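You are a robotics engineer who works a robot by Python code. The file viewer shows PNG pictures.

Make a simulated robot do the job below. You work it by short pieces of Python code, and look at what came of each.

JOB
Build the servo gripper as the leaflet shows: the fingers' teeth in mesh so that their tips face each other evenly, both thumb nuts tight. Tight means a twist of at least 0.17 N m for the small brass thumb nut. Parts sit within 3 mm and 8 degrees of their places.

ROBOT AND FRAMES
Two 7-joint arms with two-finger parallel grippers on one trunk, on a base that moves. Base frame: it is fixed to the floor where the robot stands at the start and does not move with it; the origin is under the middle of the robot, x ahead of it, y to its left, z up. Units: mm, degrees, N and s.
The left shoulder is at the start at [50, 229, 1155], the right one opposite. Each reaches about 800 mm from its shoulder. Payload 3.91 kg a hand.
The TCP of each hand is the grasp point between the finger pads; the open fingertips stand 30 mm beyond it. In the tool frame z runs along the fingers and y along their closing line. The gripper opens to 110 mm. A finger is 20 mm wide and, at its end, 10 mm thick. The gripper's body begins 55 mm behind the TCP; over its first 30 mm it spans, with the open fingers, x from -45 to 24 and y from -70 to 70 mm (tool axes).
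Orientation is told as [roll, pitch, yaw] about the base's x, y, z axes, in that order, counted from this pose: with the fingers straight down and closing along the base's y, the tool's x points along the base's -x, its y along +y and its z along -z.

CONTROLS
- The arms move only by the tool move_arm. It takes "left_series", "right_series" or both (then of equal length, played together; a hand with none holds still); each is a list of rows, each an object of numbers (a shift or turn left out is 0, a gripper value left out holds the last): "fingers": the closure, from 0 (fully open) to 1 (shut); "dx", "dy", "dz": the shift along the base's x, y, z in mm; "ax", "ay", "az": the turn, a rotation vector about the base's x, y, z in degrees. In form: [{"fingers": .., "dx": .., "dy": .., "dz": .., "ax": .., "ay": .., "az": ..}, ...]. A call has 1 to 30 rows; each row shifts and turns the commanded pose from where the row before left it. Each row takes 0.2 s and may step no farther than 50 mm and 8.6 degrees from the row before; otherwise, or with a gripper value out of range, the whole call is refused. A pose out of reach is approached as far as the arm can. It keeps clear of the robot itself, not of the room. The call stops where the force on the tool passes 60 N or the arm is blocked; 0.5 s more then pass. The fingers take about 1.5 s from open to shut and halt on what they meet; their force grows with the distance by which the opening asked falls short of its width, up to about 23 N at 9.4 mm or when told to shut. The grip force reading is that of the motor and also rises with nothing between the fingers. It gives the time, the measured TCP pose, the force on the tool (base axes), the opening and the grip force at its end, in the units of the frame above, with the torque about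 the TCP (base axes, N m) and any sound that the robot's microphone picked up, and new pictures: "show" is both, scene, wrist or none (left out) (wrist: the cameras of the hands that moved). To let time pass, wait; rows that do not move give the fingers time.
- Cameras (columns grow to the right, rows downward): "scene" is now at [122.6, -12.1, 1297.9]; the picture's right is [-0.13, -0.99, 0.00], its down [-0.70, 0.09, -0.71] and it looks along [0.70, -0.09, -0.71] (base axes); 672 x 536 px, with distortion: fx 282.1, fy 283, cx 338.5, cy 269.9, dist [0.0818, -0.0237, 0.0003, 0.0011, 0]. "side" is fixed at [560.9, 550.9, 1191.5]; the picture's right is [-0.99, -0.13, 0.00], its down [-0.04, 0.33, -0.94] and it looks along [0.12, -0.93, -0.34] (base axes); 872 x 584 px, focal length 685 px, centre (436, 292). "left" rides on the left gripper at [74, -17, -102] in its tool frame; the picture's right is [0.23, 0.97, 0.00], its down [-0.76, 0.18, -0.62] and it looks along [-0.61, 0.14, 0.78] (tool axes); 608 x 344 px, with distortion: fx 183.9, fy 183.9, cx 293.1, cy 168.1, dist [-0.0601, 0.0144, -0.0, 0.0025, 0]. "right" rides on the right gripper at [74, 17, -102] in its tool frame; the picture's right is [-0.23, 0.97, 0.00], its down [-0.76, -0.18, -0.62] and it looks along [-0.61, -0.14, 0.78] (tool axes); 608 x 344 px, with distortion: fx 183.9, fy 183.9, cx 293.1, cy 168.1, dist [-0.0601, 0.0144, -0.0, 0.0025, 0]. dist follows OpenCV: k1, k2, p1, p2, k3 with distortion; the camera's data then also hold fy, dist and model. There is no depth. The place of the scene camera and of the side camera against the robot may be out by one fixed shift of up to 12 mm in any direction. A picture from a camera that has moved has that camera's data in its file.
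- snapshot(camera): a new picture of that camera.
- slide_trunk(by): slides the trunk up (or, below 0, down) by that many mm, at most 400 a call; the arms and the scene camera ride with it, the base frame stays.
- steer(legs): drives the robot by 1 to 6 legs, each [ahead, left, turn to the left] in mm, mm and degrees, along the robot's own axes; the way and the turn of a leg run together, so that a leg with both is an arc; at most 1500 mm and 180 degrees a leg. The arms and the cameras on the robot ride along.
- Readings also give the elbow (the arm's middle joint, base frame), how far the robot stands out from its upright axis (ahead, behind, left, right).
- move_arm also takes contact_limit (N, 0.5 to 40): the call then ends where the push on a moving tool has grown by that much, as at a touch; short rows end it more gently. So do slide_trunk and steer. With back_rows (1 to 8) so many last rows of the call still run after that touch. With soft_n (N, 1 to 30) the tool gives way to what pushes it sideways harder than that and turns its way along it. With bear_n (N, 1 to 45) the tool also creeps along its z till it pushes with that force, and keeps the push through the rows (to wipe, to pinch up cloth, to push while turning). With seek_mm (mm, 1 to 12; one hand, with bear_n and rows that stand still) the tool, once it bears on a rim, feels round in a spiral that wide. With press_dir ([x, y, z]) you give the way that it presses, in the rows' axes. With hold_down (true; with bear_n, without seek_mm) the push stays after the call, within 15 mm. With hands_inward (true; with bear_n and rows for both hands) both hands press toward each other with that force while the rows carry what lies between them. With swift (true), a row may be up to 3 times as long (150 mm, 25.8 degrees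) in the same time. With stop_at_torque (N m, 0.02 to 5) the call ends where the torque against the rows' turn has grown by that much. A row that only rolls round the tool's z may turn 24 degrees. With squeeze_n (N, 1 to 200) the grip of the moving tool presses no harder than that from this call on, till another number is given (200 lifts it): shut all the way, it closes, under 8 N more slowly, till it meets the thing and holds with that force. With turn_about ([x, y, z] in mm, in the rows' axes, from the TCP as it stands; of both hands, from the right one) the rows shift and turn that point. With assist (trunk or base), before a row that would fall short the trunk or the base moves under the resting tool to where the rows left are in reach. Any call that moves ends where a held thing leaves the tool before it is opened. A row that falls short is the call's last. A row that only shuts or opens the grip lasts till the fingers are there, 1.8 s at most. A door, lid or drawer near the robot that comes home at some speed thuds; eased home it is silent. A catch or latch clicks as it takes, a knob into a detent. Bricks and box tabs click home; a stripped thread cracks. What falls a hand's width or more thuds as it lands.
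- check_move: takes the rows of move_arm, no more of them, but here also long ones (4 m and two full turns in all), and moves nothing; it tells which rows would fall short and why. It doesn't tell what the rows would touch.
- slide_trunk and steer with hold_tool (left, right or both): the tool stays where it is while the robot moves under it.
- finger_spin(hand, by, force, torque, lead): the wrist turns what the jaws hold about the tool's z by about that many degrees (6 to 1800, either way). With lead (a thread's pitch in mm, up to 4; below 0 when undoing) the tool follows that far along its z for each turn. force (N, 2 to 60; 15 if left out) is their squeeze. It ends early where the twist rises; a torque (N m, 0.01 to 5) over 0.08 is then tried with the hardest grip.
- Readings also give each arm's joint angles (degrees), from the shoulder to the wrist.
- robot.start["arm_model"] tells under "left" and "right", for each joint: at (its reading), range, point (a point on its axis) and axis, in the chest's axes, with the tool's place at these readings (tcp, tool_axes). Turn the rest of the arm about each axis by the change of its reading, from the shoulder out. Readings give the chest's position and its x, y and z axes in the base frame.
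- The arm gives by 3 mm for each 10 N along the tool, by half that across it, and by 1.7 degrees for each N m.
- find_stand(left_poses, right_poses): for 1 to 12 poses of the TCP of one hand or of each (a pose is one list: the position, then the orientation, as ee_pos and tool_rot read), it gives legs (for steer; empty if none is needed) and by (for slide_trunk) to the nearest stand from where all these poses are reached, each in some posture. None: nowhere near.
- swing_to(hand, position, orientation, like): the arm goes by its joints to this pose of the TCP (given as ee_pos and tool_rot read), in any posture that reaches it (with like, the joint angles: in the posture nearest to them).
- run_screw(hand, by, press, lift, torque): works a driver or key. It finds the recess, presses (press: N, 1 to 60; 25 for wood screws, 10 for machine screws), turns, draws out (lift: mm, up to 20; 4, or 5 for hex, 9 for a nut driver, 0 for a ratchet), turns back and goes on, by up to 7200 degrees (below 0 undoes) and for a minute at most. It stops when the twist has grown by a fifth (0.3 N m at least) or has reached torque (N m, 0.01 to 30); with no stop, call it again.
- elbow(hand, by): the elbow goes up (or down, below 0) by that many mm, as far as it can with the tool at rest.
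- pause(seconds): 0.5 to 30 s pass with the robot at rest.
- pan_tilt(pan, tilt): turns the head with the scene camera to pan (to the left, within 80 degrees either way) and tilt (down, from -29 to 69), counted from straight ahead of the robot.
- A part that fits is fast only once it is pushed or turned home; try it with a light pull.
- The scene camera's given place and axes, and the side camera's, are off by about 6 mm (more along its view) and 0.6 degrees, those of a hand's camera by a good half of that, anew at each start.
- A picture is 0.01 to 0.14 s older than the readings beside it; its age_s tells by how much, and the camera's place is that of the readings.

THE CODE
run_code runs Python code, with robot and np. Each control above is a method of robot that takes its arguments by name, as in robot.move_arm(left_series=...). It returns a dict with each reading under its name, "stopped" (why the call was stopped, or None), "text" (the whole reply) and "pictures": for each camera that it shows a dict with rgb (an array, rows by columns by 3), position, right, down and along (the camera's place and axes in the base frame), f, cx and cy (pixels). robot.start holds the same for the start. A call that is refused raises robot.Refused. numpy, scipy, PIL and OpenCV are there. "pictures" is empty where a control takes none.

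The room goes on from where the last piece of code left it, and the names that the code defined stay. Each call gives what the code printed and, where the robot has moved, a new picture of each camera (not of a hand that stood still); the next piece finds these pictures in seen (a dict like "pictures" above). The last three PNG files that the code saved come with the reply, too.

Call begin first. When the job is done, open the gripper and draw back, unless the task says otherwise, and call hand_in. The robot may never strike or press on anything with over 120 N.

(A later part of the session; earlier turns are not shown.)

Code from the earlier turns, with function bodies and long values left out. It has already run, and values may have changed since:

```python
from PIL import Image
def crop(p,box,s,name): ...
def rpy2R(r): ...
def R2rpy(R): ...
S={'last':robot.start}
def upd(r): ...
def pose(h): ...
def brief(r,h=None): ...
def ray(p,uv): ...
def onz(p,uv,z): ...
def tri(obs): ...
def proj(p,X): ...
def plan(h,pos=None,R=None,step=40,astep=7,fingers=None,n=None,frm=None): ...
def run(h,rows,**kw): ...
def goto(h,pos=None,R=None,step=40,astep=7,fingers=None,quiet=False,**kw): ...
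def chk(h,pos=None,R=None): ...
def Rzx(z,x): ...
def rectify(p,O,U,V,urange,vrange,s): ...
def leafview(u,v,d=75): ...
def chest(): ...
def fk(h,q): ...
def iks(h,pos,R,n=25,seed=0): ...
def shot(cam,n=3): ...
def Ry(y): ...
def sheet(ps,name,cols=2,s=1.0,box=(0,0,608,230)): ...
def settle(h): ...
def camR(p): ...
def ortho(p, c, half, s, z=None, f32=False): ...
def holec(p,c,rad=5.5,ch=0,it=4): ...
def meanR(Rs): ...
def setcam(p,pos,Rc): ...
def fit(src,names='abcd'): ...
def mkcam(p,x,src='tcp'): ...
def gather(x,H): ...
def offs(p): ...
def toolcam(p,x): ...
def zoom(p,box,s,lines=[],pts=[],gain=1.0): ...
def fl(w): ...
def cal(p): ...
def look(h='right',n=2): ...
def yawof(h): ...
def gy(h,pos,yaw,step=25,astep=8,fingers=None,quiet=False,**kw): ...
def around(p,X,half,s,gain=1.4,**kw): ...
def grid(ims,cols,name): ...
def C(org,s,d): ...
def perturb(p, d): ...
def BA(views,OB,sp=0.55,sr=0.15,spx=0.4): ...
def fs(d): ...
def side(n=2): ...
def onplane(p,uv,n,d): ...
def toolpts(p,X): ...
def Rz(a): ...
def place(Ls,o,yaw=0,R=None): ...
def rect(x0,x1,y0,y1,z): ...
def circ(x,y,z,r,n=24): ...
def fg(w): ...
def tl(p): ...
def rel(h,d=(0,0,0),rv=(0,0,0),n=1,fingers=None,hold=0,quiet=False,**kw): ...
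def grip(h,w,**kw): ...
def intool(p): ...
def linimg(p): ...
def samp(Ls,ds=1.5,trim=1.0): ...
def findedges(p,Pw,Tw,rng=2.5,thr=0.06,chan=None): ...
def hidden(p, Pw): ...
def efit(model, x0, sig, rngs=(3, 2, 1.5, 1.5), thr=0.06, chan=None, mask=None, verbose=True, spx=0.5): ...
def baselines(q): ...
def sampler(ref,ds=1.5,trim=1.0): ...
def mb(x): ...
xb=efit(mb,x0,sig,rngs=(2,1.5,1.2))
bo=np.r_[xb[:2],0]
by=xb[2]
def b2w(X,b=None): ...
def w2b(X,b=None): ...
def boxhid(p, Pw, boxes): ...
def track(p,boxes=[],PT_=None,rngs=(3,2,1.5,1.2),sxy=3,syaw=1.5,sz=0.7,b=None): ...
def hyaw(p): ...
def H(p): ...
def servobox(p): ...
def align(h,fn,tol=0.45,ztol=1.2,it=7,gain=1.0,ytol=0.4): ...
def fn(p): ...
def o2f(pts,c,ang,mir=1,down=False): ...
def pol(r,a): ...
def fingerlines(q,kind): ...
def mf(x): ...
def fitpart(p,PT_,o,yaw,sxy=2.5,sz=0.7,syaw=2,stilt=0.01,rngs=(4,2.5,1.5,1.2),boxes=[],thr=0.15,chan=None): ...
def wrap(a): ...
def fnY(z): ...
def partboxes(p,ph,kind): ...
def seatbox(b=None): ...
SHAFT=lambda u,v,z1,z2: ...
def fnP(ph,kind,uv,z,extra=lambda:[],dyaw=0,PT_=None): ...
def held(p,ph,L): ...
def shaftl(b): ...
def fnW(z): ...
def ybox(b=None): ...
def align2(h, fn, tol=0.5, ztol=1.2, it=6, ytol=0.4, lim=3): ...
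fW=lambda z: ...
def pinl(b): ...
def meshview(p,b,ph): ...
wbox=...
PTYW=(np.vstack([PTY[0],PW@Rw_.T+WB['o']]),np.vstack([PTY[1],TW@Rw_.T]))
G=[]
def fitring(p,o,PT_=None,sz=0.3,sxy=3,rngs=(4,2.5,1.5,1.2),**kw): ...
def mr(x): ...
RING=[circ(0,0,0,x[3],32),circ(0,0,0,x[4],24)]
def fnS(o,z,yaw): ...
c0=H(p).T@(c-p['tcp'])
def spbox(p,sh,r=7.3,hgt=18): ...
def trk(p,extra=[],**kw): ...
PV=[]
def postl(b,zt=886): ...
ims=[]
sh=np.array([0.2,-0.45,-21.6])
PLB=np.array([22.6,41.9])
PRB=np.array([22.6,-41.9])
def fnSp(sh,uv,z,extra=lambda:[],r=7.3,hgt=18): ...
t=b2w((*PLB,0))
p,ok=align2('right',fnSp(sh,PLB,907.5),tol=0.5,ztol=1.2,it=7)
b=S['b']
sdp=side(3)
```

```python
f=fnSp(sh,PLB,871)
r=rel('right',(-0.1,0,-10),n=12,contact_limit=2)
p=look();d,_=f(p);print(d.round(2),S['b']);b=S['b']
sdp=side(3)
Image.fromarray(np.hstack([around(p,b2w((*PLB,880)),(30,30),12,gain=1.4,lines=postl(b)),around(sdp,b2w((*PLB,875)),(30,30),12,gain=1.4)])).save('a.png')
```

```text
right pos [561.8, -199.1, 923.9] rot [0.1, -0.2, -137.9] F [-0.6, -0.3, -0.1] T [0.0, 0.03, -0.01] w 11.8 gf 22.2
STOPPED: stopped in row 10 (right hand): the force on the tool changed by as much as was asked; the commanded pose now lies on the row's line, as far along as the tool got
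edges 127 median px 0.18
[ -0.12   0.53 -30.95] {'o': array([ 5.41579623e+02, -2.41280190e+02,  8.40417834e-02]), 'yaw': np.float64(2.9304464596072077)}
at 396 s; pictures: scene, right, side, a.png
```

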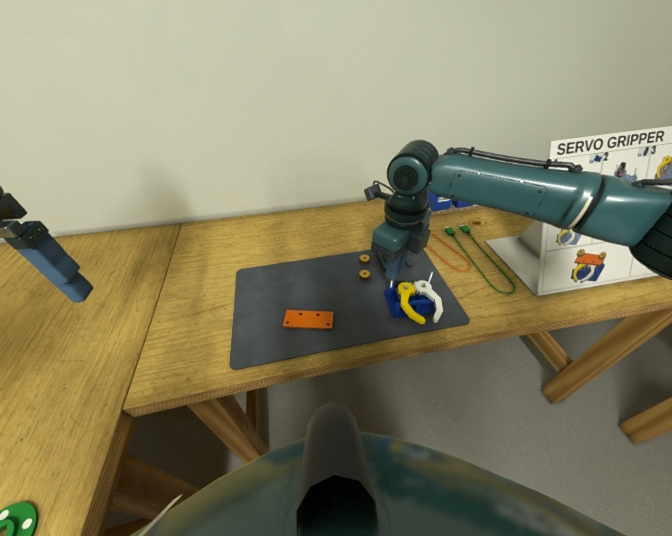

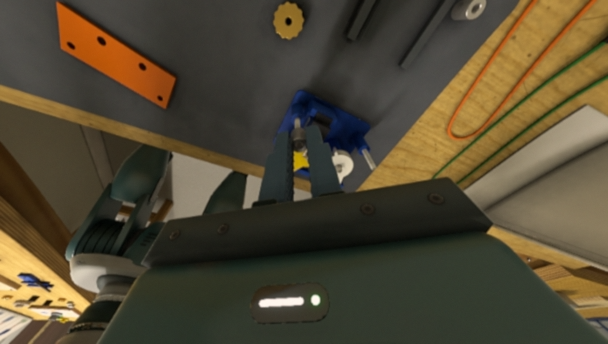

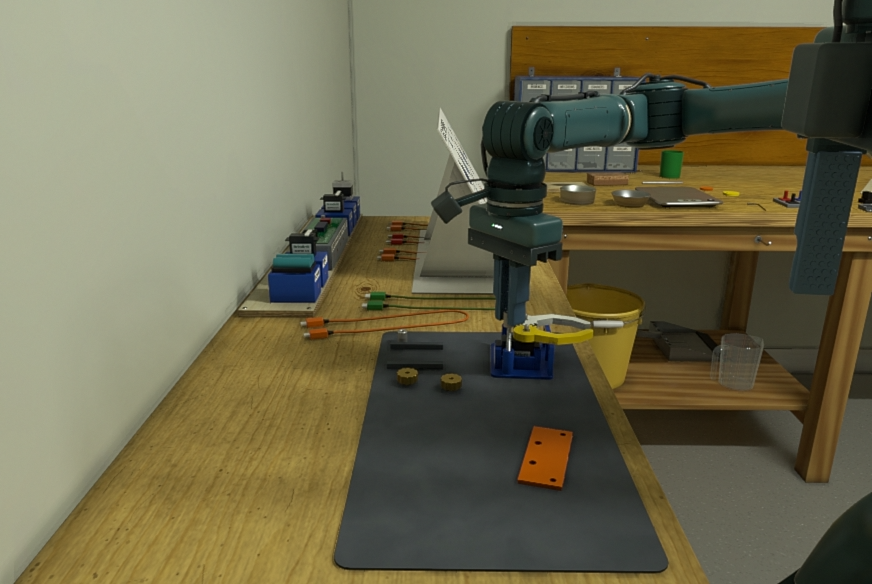

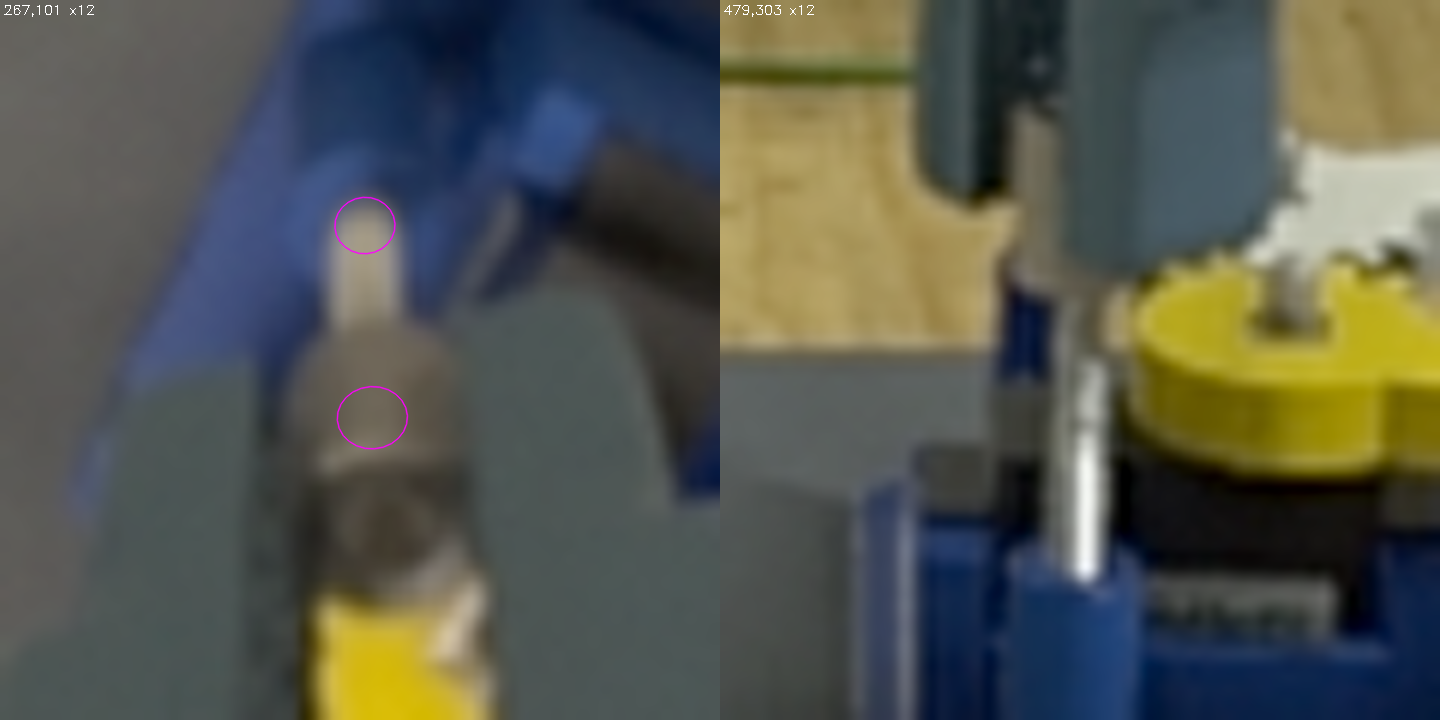

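```python
BASE={'o':np.r_[b['o'][:2],0],'yaw':b['yaw']}
for k in range(4):
    rel('right',(d[0]-0.2,d[1],2.5) if k==0 else (d[0]*.7,d[1]*.7,2.5),n=1,quiet=True)
    r=rel('right',(0,0,-9),n=12,contact_limit=3,quiet=True)
    p=look();d,_=f(p);print(k,d.round(2),S['b'])
    if d[2]>-28: break
print(fitring(intool(p),sh,sz=0.05,rngs=(1.5,1.2)))
b=S['b'];sdp=side(3)
Image.fromarray(np.hstack([around(p,b2w((*PLB,880)),(30,30),12,gain=1.4,lines=postl(b)),around(sdp,b2w((*PLB,875)),(30,30),12,gain=1.4)])).save('a.png')
```

```text
edges 127 median px 0.17
0 [ -0.04  -0.29 -23.27] {'o': array([ 5.42436561e+02, -2.41502185e+02,  2.96302845e-01]), 'yaw': np.float64(3.2355217464907073)}
edges 36 median px 0.37
[  0.41220839  -0.11977942 -21.59997314]
at 400 s; pictures: scene, right, side, a.png
```

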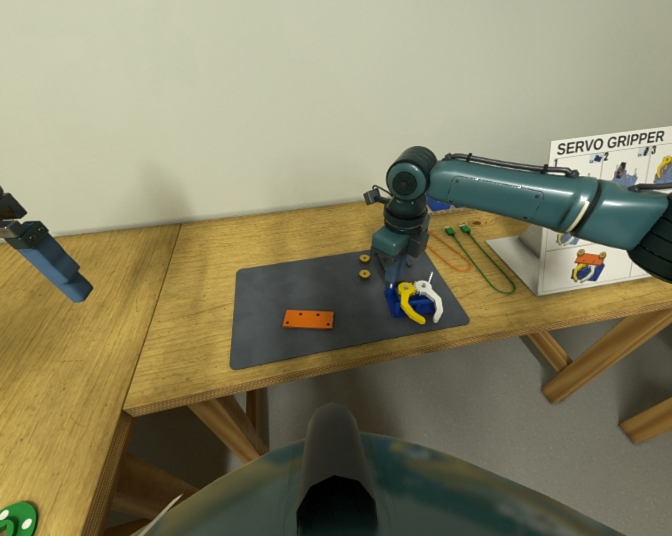

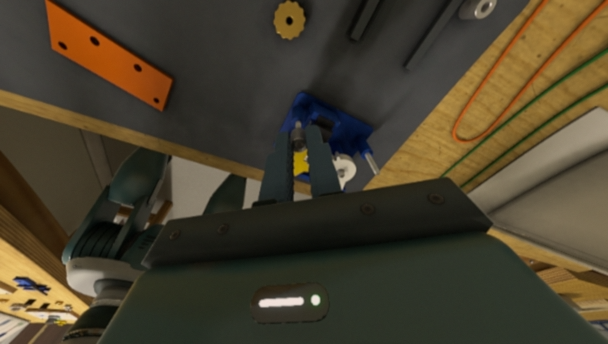

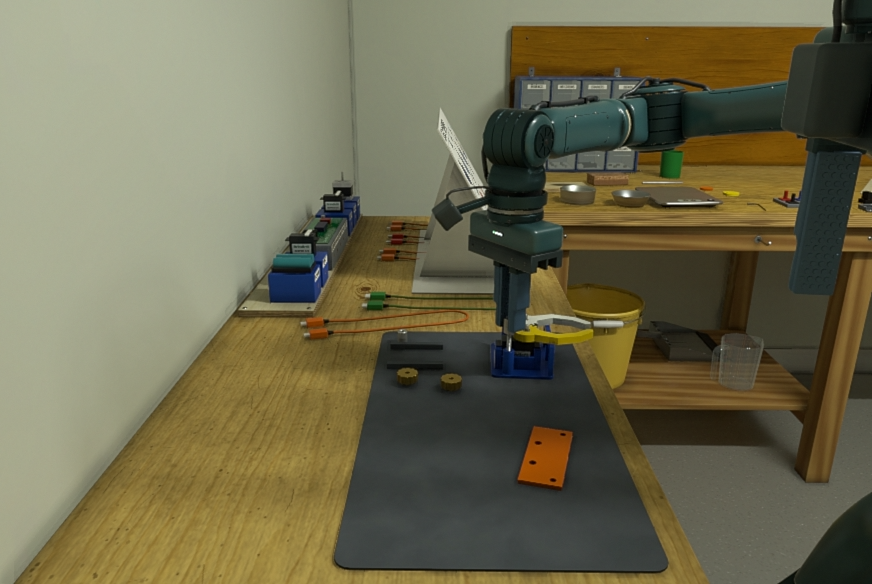

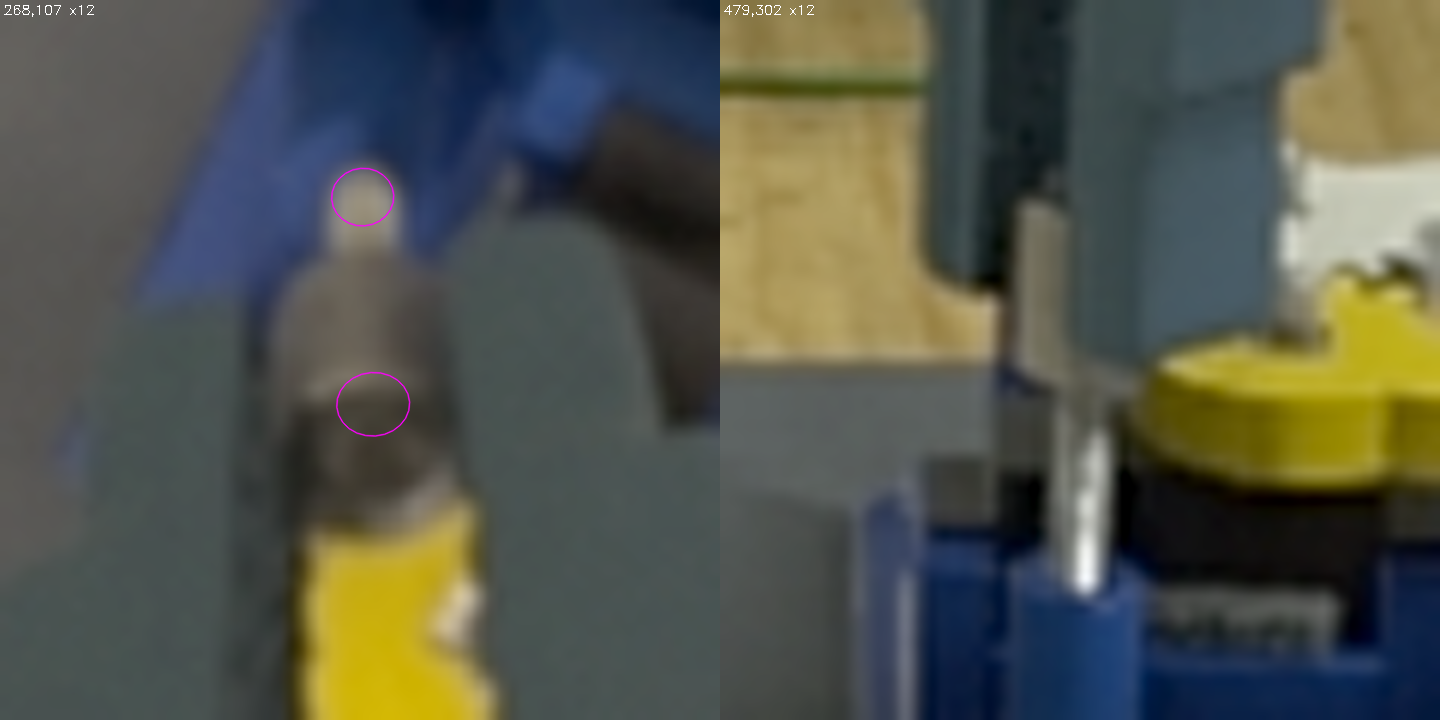

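```python
for k in range(3):
    r=rel('right',(d[0]*.5,d[1]*.5,max(d[2]-3,-12)),n=10,contact_limit=3,quiet=True)
    p=look();d,_=f(p);print(k,d.round(2),S['b'])
    if r['stopped']: break
print(d)
if d[2]>-2.5:
    grip('right',19)
    rel('right',(0,0,35),n=10,contact_limit=2.5)
    rel('right',(0,0,10),n=2,fingers=fg(36))
p=look(n=3);b=trk(p);print(b)
sdp=side(3)
Image.fromarray(np.hstack([around(p,b2w((*PLB,870)),(30,30),12,gain=1.4),around(sdp,b2w((*PLB,865)),(30,30),12,gain=1.4)])).save('a.png')
```

```text
edges 115 median px 0.21
0 [  0.46  -0.09 -10.24] {'o': array([ 5.42132944e+02, -2.41990886e+02,  8.34734733e-03]), 'yaw': np.float64(3.1475229375820066)}
edges 72 median px 0.22
1 [ 0.53  0.37 -0.26] {'o': array([ 5.41888329e+02, -2.41021427e+02,  2.24399565e-01]), 'yaw': np.float64(3.1096090102620697)}
right pos [561.8, -198.1, 893.0] rot [0.1, -0.2, -137.9] F [-0.5, 0.1, 0.4] T [-0.01, 0.01, 0.0] w 11.8 gf 23.0
STOPPED: stopped in row 5 (right hand): the force on the tool changed by as much as was asked; the commanded pose now lies on the row's line, as far along as the tool got
edges 75 median px 0.18
2 [ 0.56  0.41 -0.24] {'o': array([ 5.41911080e+02, -2.41004796e+02,  2.56741453e-01]), 'yaw': np.float64(3.1364247239391605)}
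[ 0.56428551  0.41424274 -0.23909394]
right pos [561.8, -198.1, 893.0] rot [0.1, -0.2, -137.9] F [-0.1, -0.4, -0.1] T [0.0, -0.04, -0.03] w 18.9 gf 0.0
right pos [561.1, -198.3, 927.2] rot [0.1, -0.2, -137.9] F [-0.2, 0.1, -0.3] T [-0.01, 0.0, -0.01] w 18.9 gf 0.0
right pos [561.6, -198.0, 937.7] rot [0.2, 0.2, -137.9] F [0.3, -0.7, -0.1] T [0.01, 0.0, -0.05] w 35.8 gf 0.0
edges 251 median px 0.17
{'o': array([ 5.42296247e+02, -2.40424574e+02, -1.15564909e-01]), 'yaw': np.float64(2.80536027874305)}
at 412 s; pictures: scene, right, side, a.png
```

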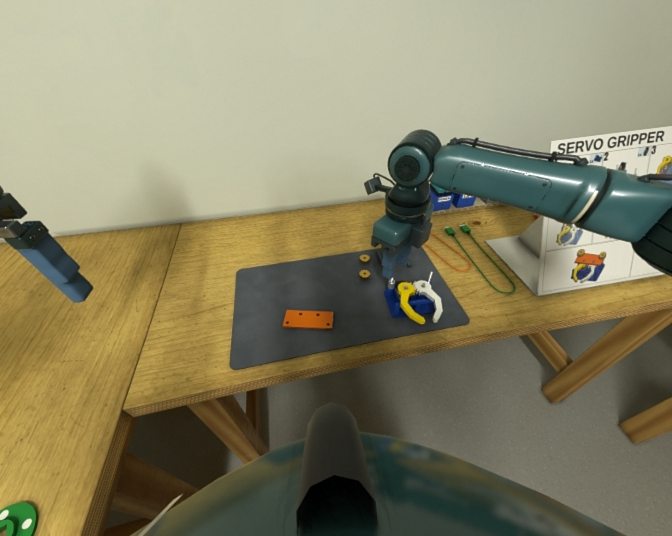

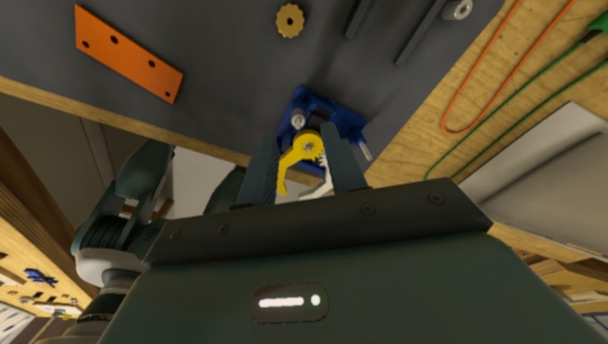

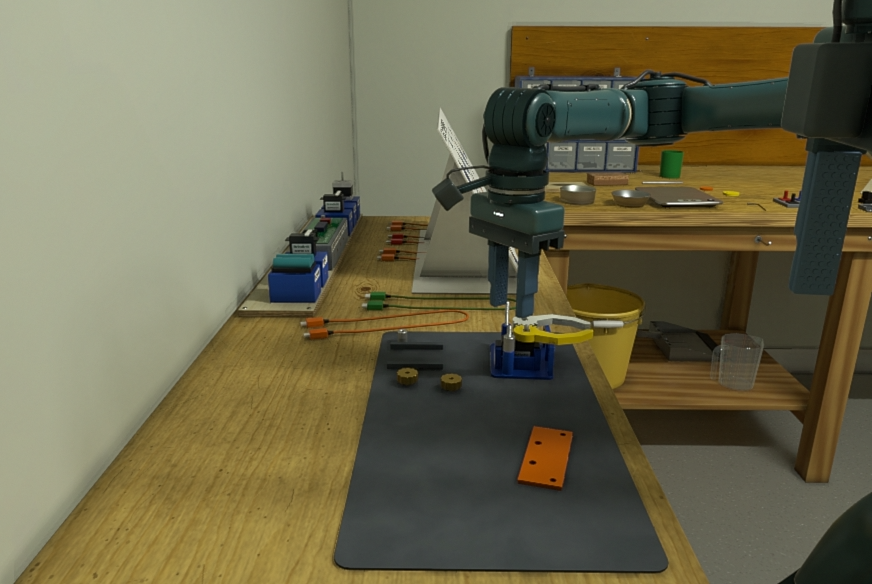

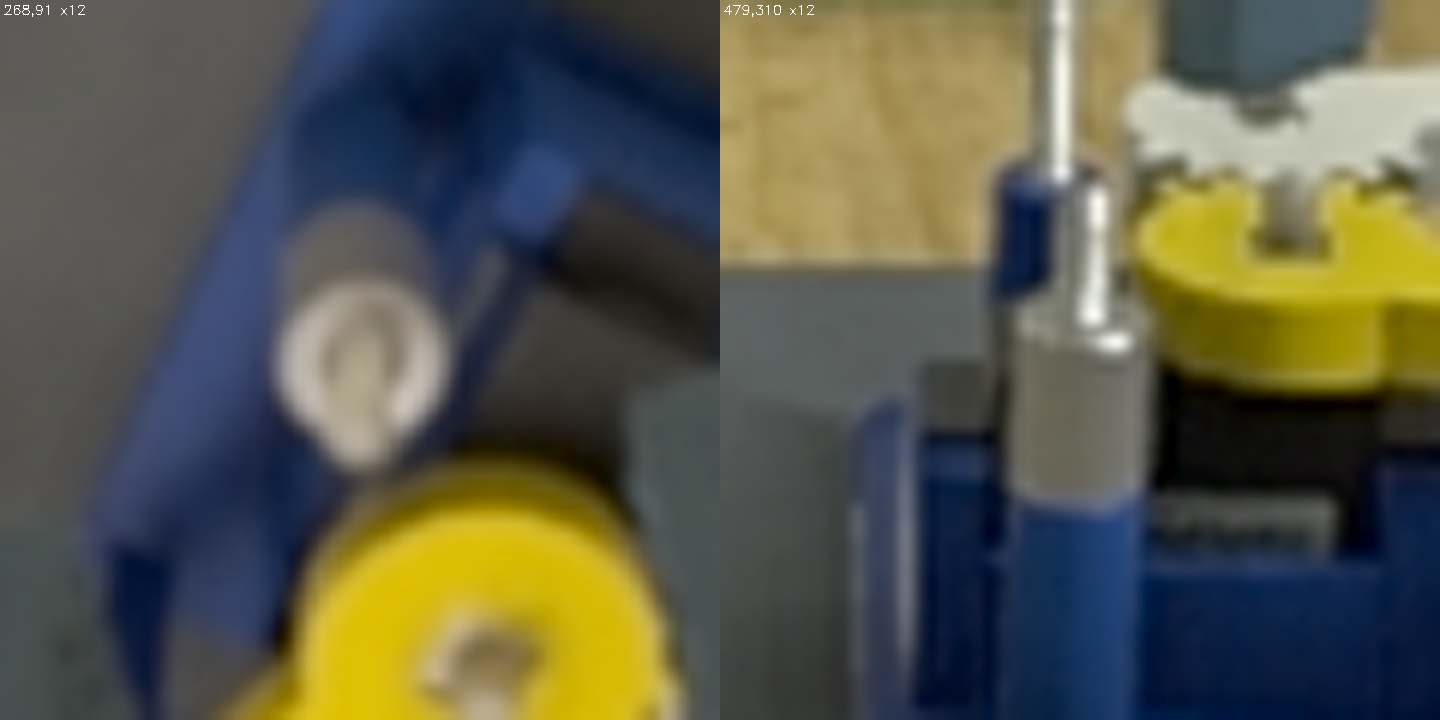

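```python
BASE={'o':np.array([542.1,-240.8,0]),'yaw':3.0}
SP2=np.array([706,-278,837.8])
for p in G[:2]: print(fitring(p,SP2,rngs=(6,4,2,1.2)))
gy('right',(620,-240,945),130)
chk('right',(706,-278,859),Ry(95))
r=gy('right',(704,-278,895),95);print(r['right_joint angles'],r['right_elbow'])
p=look();c=fitring(p,SP2,rngs=(6,4,2,1.2));print(c)
Image.fromarray(around(p,c,(50,45),8,gain=1.4,lines=place(RING,c))).save('a.png')
```

```text
edges 56 median px 0.15
[ 707.65245753 -277.16401648  837.78780087]
edges 55 median px 0.16
[ 706.7779359  -277.48655601  837.80083169]
right pos [621.2, -240.0, 945.0] rot [-0.3, -0.1, 129.6] F [0.4, -0.6, 0.0] T [0.02, 0.01, -0.03] w 35.8 gf 0.0
every row is in reach
right pos [705.2, -279.4, 894.0] rot [0.2, -0.2, 95.2] F [-0.7, -0.5, 0.7] T [-0.02, 0.01, -0.03] w 35.8 gf 0.0
[79.6, 13.9, -77.2, 30.5, 76.3, -86.6, -79.5] [413.7, -343.5, 1107.1]
edges 56 median px 0.16
[ 706.76718729 -277.04631062  837.80128962]
at 417 s; pictures: scene, right, side, a.png
```

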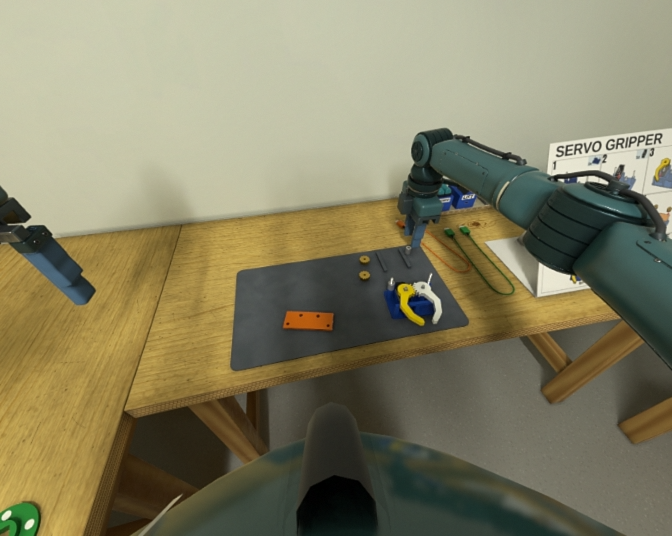

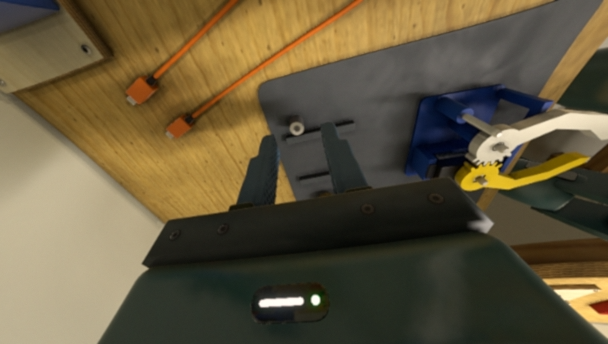

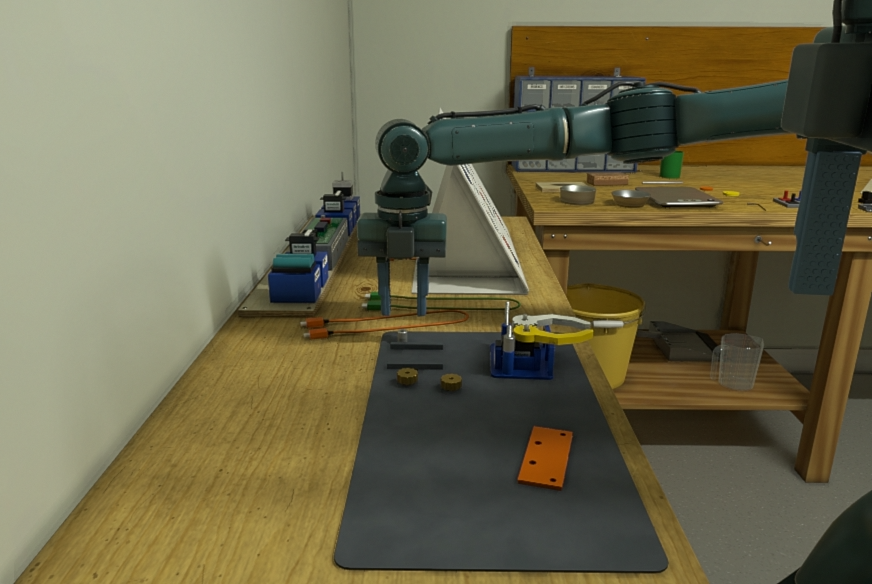

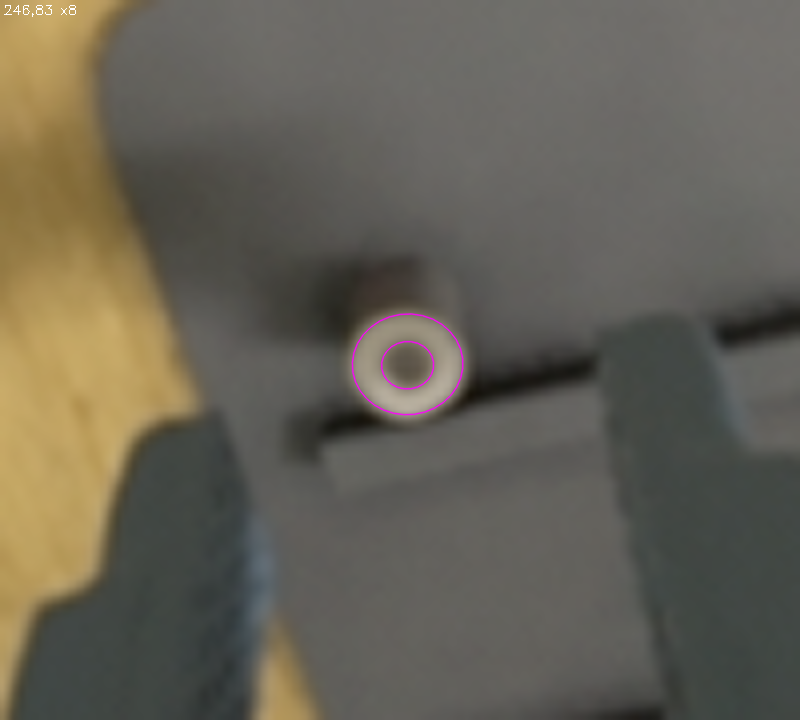

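```python
SP2=np.r_[c[:2],837.8]
p,ok=align2('right',fnS(SP2,33,95),tol=1.5,ztol=2,it=3)
p,ok=align2('right',fnS(SP2,21.5,95),tol=0.9,ztol=1.0,it=5);c=S['c'];c0=H(p).T@(c-p['tcp']);print(c0)
if ok:
    grip('right',0,squeeze_n=6);grip('right',0,squeeze_n=200)
    rel('right',(0,0,8),n=2);rel('right',(-15,0,80),n=4)
    t=b2w((*PRB,0))
    gy('right',(t[0]+10,t[1],945),137)
    gy('right',(t[0],t[1],938),137)
    p=look(n=3);q=intool(p);s_=fitring(q,(c0[0],-0.45,c0[2]),sz=0.05,rngs=(1.5,1.2));print(s_)
    Image.fromarray(around(q,(0,0,-25),(24,24),14,gain=1.5,lines=place(RING,s_)+[(l,(0,255,0)) for l in place([circ(0,0,-18,6.54,32)],s_)])).save('a.png')
```

```text
edges 56 median px 0.15
0 need [  2.18   2.75 -23.41   0.  ] tcp [ 704.7 -279.7  894.2]
edges 56 median px 0.2
1 need [ 0.66 -1.29 -1.69  0.  ] tcp [ 705.  -274.9  872.5]
edges 56 median px 0.2
0 need [  0.77  -1.11 -13.22   0.  ] tcp [ 705.  -275.1  872.5]
edges 56 median px 0.24
1 need [-0.18  0.28  0.44  0.  ] tcp [ 706.6 -276.2  858.9]
[  0.26617235   0.14784866 -21.06194229]
right pos [706.4, -275.8, 858.8] rot [0.0, -0.1, 95.4] F [-0.1, 0.0, 0.4] T [0.01, -0.03, 0.0] w 12.6 gf 6.8
right pos [706.4, -275.9, 858.8] rot [0.0, -0.1, 95.4] F [0.5, -0.4, -0.5] T [-0.01, 0.02, 0.01] w 12.0 gf 22.6
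right pos [705.9, -278.5, 866.2] rot [0.0, -0.2, 95.2] F [0.9, 0.2, -0.4] T [0.03, -0.01, 0.01] w 12.0 gf 23.0
right pos [691.2, -276.3, 948.8] rot [0.0, -0.2, 95.2] F [-0.2, 0.1, -0.8] T [-0.03, 0.02, -0.02] w 12.0 gf 23.1
right pos [575.8, -283.3, 941.8] rot [0.1, 0.3, 137.4] F [0.5, 0.4, -0.1] T [-0.02, 0.0, 0.0] w 12.0 gf 23.5
right pos [568.0, -281.9, 939.9] rot [0.0, 0.3, 136.9] F [0.1, 0.7, 0.2] T [0.02, -0.01, 0.0] w 12.0 gf 22.7
edges 45 median px 0.31
[  0.65341522  -0.45438662 -21.06217442]
at 430 s; pictures: scene, right, side, a.png
```

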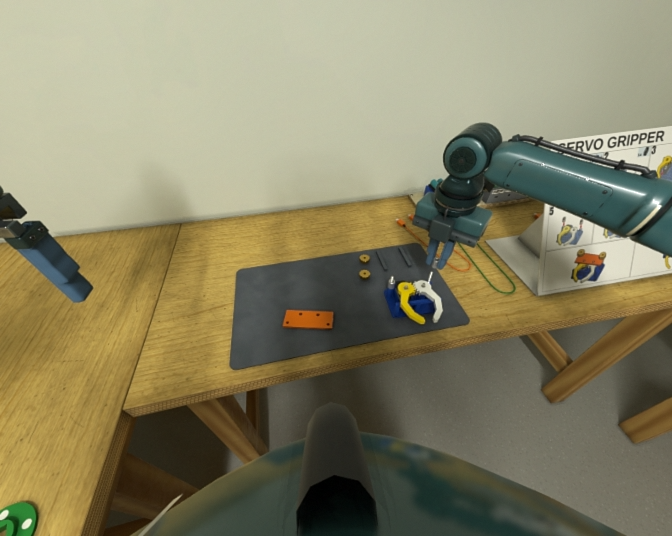

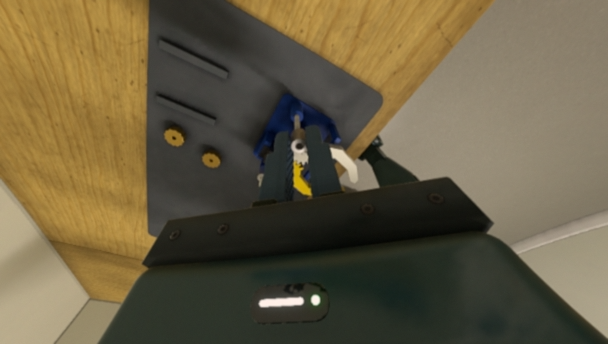

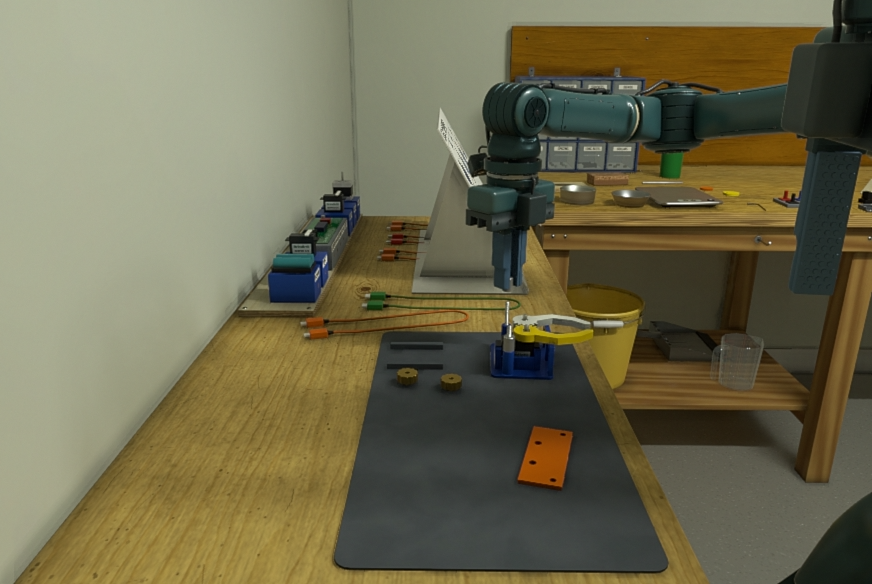

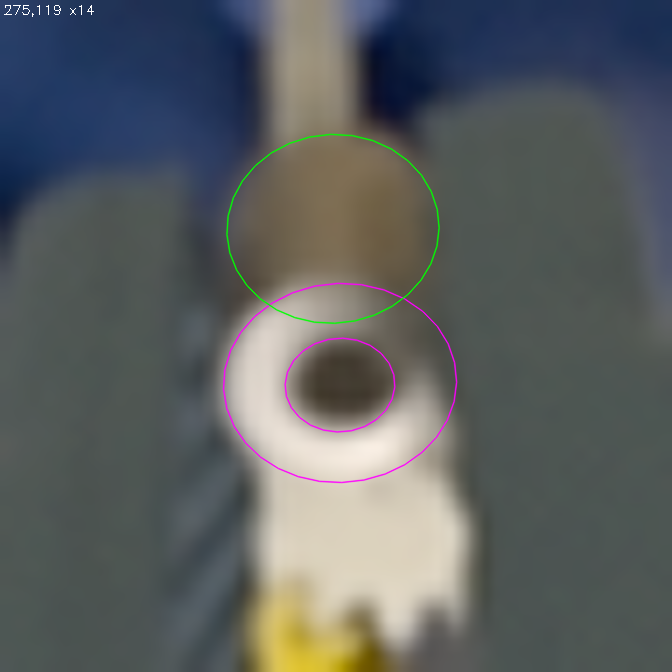

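```python
def outl(cam,q):
    u0,u1,vw,zt,zb=q;L=[];cam=np.array(cam)
    for s in(1,-1):
        z=zb if s*cam[1]>vw else zt
        L.append(np.array([[u0+8,s*vw,z],[u1-6,s*vw,z]]))
    z=zb if cam[0]>u1 else zt
    L.append(np.array([[u1,-vw+6,z],[u1,vw-6,z]]))
    return L
def silh(cam,c,r,z0,z1):
    d=np.array(cam[:2])-np.array(c);d/=np.linalg.norm(d);n=np.array([-d[1],d[0]])
    return [np.array([[*(c+s*r*n),z0],[*(c+s*r*n),z1]]) for s in(1,-1)]
qo0=np.array([-32.6,43,50,823.5,819.5]);so_=sampler(outl((0,0,0),qo0),ds=2.5)
bv=[m[0] for m in mb(xb)];b0={'o':bo,'yaw':by}
def mo(x): return [(p,*so_(place(outl(w2b(p['position'],b0),np.r_[-32.6,x]),bo,by))) for p in bv]
x=efit(mo,qo0[1:],[3,3,1,1],rngs=(4,2,1.5,1.2),thr=0.15,chan=(-1,-0.3,1));print(x);qo=np.r_[-32.6,x]
sp_=sampler(silh((100,0),np.zeros(2),2.5,858,882)*2,ds=2)
def mp(x):
    out=[]
    for p in bv:
        cam=w2b(p['position'],b0);L=silh(cam,np.array([x[0],x[1]]),x[4],858,882)+silh(cam,np.array([x[2],x[3]]),x[4],858,882)
        out.append((p,*sp_(place(L,bo,by))))
    return out
x=efit(mp,[22.5,41.9,22.5,-41.9,2.5],[1,1,1,1,1],rngs=(2,1.5,1.2),thr=0.15);print(x.round(2));xp=x
grid([around(bv[k],(548,-235,850),(80,60),4,lines=place(outl(w2b(bv[k]['position'],b0),qo),bo,by)) for k in(0,2,4,6)],2,'a.png')
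```

```text
edges 474 median px 0.25
[ 42.64159903  49.84342208 822.80929826 819.31832178]
edges 303 median px 0.12
[ 22.47  41.85  22.64 -41.92   2.49]
at 430 s; pictures: a.png
```

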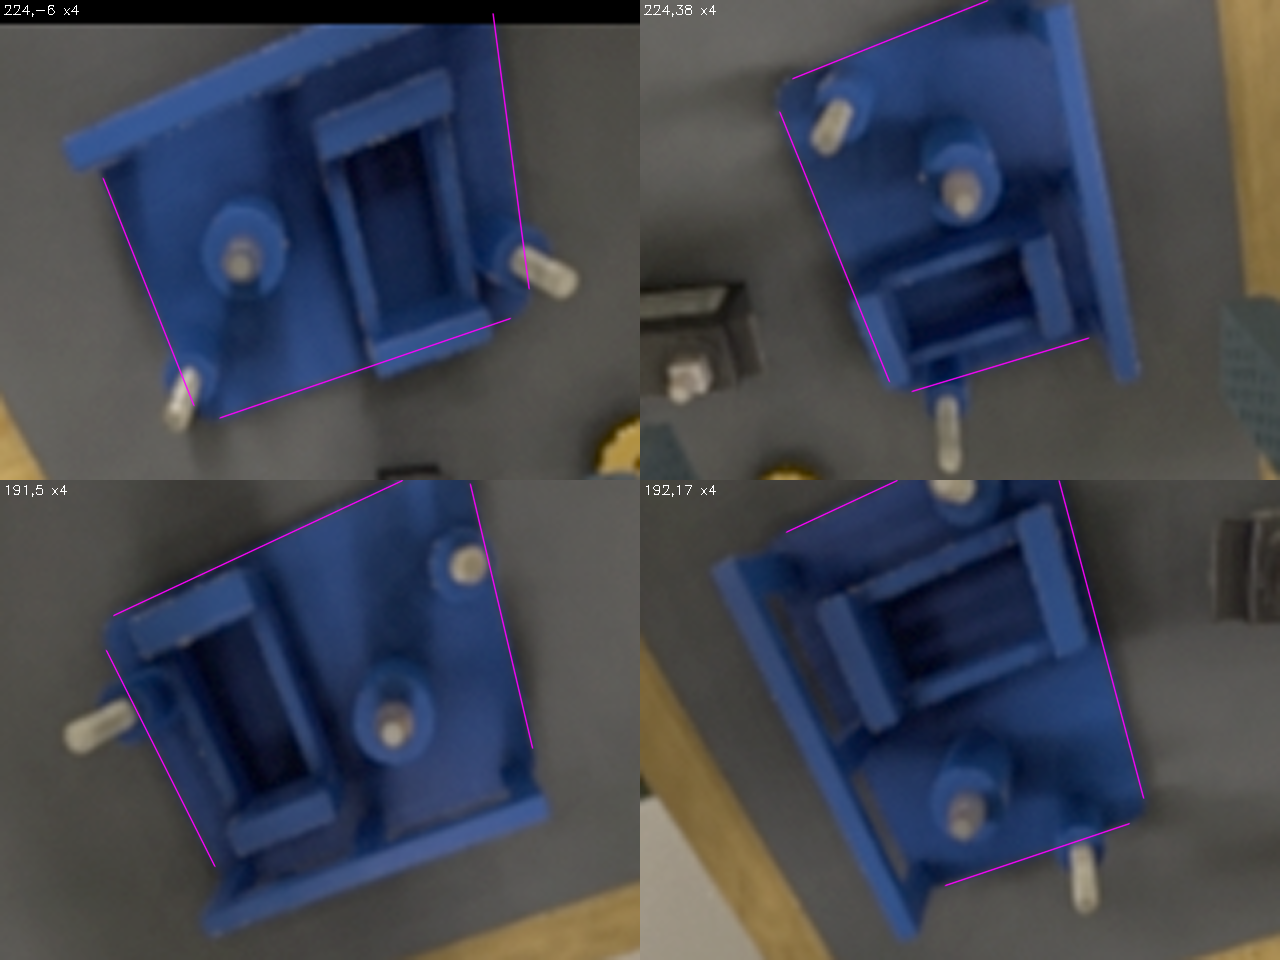

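```python
PLB=np.array([22.5,41.88]);PRB=np.array([22.6,-41.9])
POSTZ={'L':(873,884),'R':(856,884)}
def viewlines(p):
    cam=w2b(p['position']);return outl(cam,qo),silh(cam,PLB,2.5,*POSTZ['L'])+silh(cam,PRB,2.5,*POSTZ['R'])
def trk(p,extra=[],static=None,**kw):
    a,c_=viewlines(p);A=sampler(a,ds=2.5)(a);Cc=sampler(c_,ds=1.0)(c_);st=static or PTYW
    return track(p,seatbox()+ybox()+wbox()+extra,PT_=(np.vstack([st[0],A[0],Cc[0]]),np.vstack([st[1],A[1],Cc[1]])),**kw)
sh=np.array([0.4,-0.4,-21.06])
p,ok=align2('right',fnSp(sh,PRB,907.5),tol=0.5,ztol=1.2,it=7);b=S['b'];print(b)
sdp=side(3)
Image.fromarray(np.hstack([around(p,b2w((*PRB,880)),(60,60),6,gain=1.4,lines=postl(b)+place(sum(viewlines(p),[]),b['o'],b['yaw'])+[(l,(0,255,0)) for l in place([circ(0,0,-18,6.54,32),circ(0,0,-18,3,32)],p['tcp']+H(p)@sh)]),around(sdp,b2w((*PRB,885)),(30,30),12,gain=1.4)])).save('a.png')
```

```text
edges 245 median px 0.13
0 need [ -1.12   2.94 -11.3    0.  ] tcp [ 567.9 -281.1  939.8]
edges 223 median px 0.19
1 need [-0.24 -0.67 -0.03  0.  ] tcp [ 567.6 -277.9  928.5]
edges 226 median px 0.17
2 need [ 0.86 -0.54 -0.17  0.  ] tcp [ 566.7 -278.3  928.8]
edges 223 median px 0.19
3 need [-0.2  -0.72 -0.18  0.  ] tcp [ 567.  -277.9  928.6]
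edges 183 median px 0.22
4 need [ 0.06 -1.93  0.62  0.  ] tcp [ 567.2 -277.8  928. ]
edges 224 median px 0.17
5 need [-0.45 -0.72  0.3   0.  ] tcp [ 566.8 -278.7  928.6]
edges 223 median px 0.14
6 need [0.67 0.27 1.1  0.  ] tcp [ 566.8 -279.   927.4]
{'o': array([ 5.42587553e+02, -2.37685027e+02, -1.85481033e-02]), 'yaw': np.float64(3.2532193576957393)}
at 439 s; pictures: scene, right, side, a.png
```

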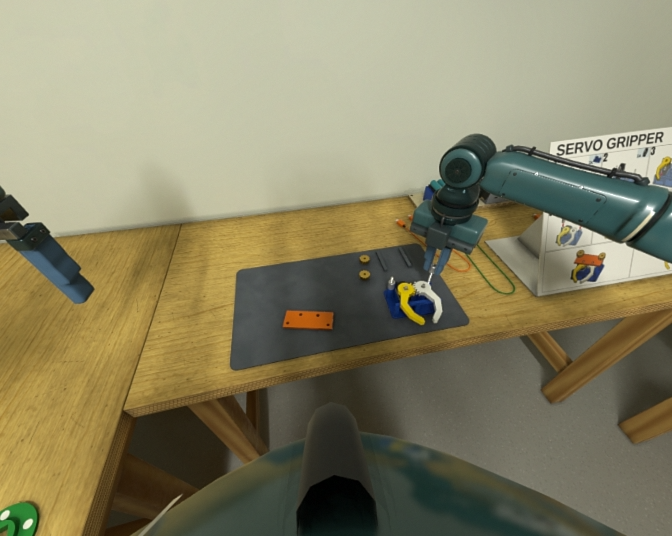

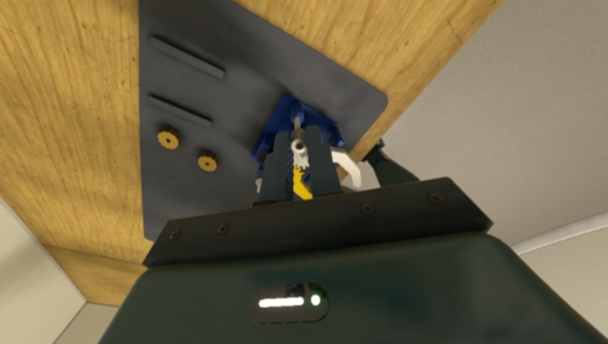

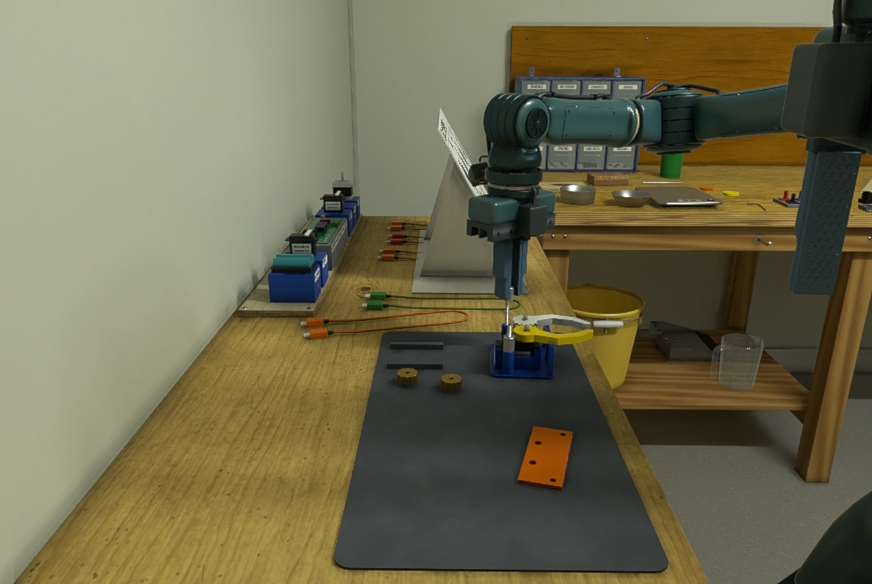

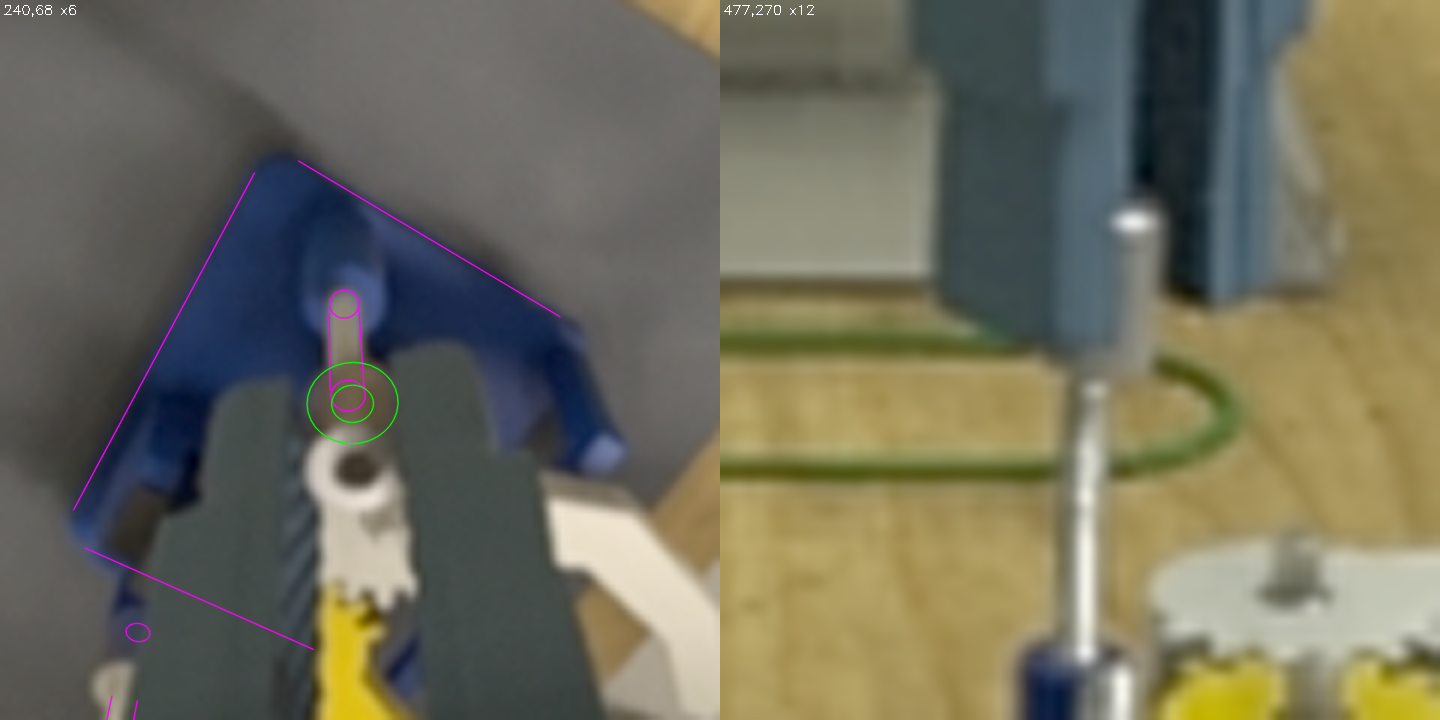

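```python
def keep(b):
    global BASE
    BASE={'o':np.r_[b['o'][:2],0],'yaw':b['yaw']}
keep(b)
f=fnSp(sh,PRB,871);d=np.array([0.67,0.27,0])*0.6
for k in range(5):
    if k: rel('right',(d[0]*.7,d[1]*.7,2.5),n=1,quiet=True)
    r=rel('right',(0,0,-9) if k else (d[0],d[1],-10),n=12,contact_limit=3,quiet=True)
    p=look();d,_=f(p);print(k,d.round(2),S['b']);keep(S['b'])
    if d[2]>-28.5: break
b=S['b'];sdp=side(3)
Image.fromarray(np.hstack([around(p,b2w((*PRB,880)),(30,30),12,gain=1.4,lines=postl(b)),around(sdp,b2w((*PRB,875)),(30,30),12,gain=1.4)])).save('a.png')
```

```text
right pos [566.9, -279.6, 923.5] rot [0.1, 0.3, 136.9] F [1.3, -0.2, -0.9] T [0.01, -0.01, 0.01] w 12.0 gf 22.8
STOPPED: stopped in row 9 (right hand): the force on the tool changed by as much as was asked; the commanded pose now lies on the row's line, as far along as the tool got
edges 206 median px 0.17
0 [ -0.28   0.2  -32.18] {'o': array([ 5.42457879e+02, -2.37813595e+02, -7.32497460e-02]), 'yaw': np.float64(2.7201118493222287)}
edges 179 median px 0.22
1 [ -0.2   -0.3  -24.87] {'o': array([ 5.41951141e+02, -2.37730248e+02,  1.45400071e-01]), 'yaw': np.float64(2.3711467846733734)}
at 446 s; pictures: scene, right, side, a.png
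```

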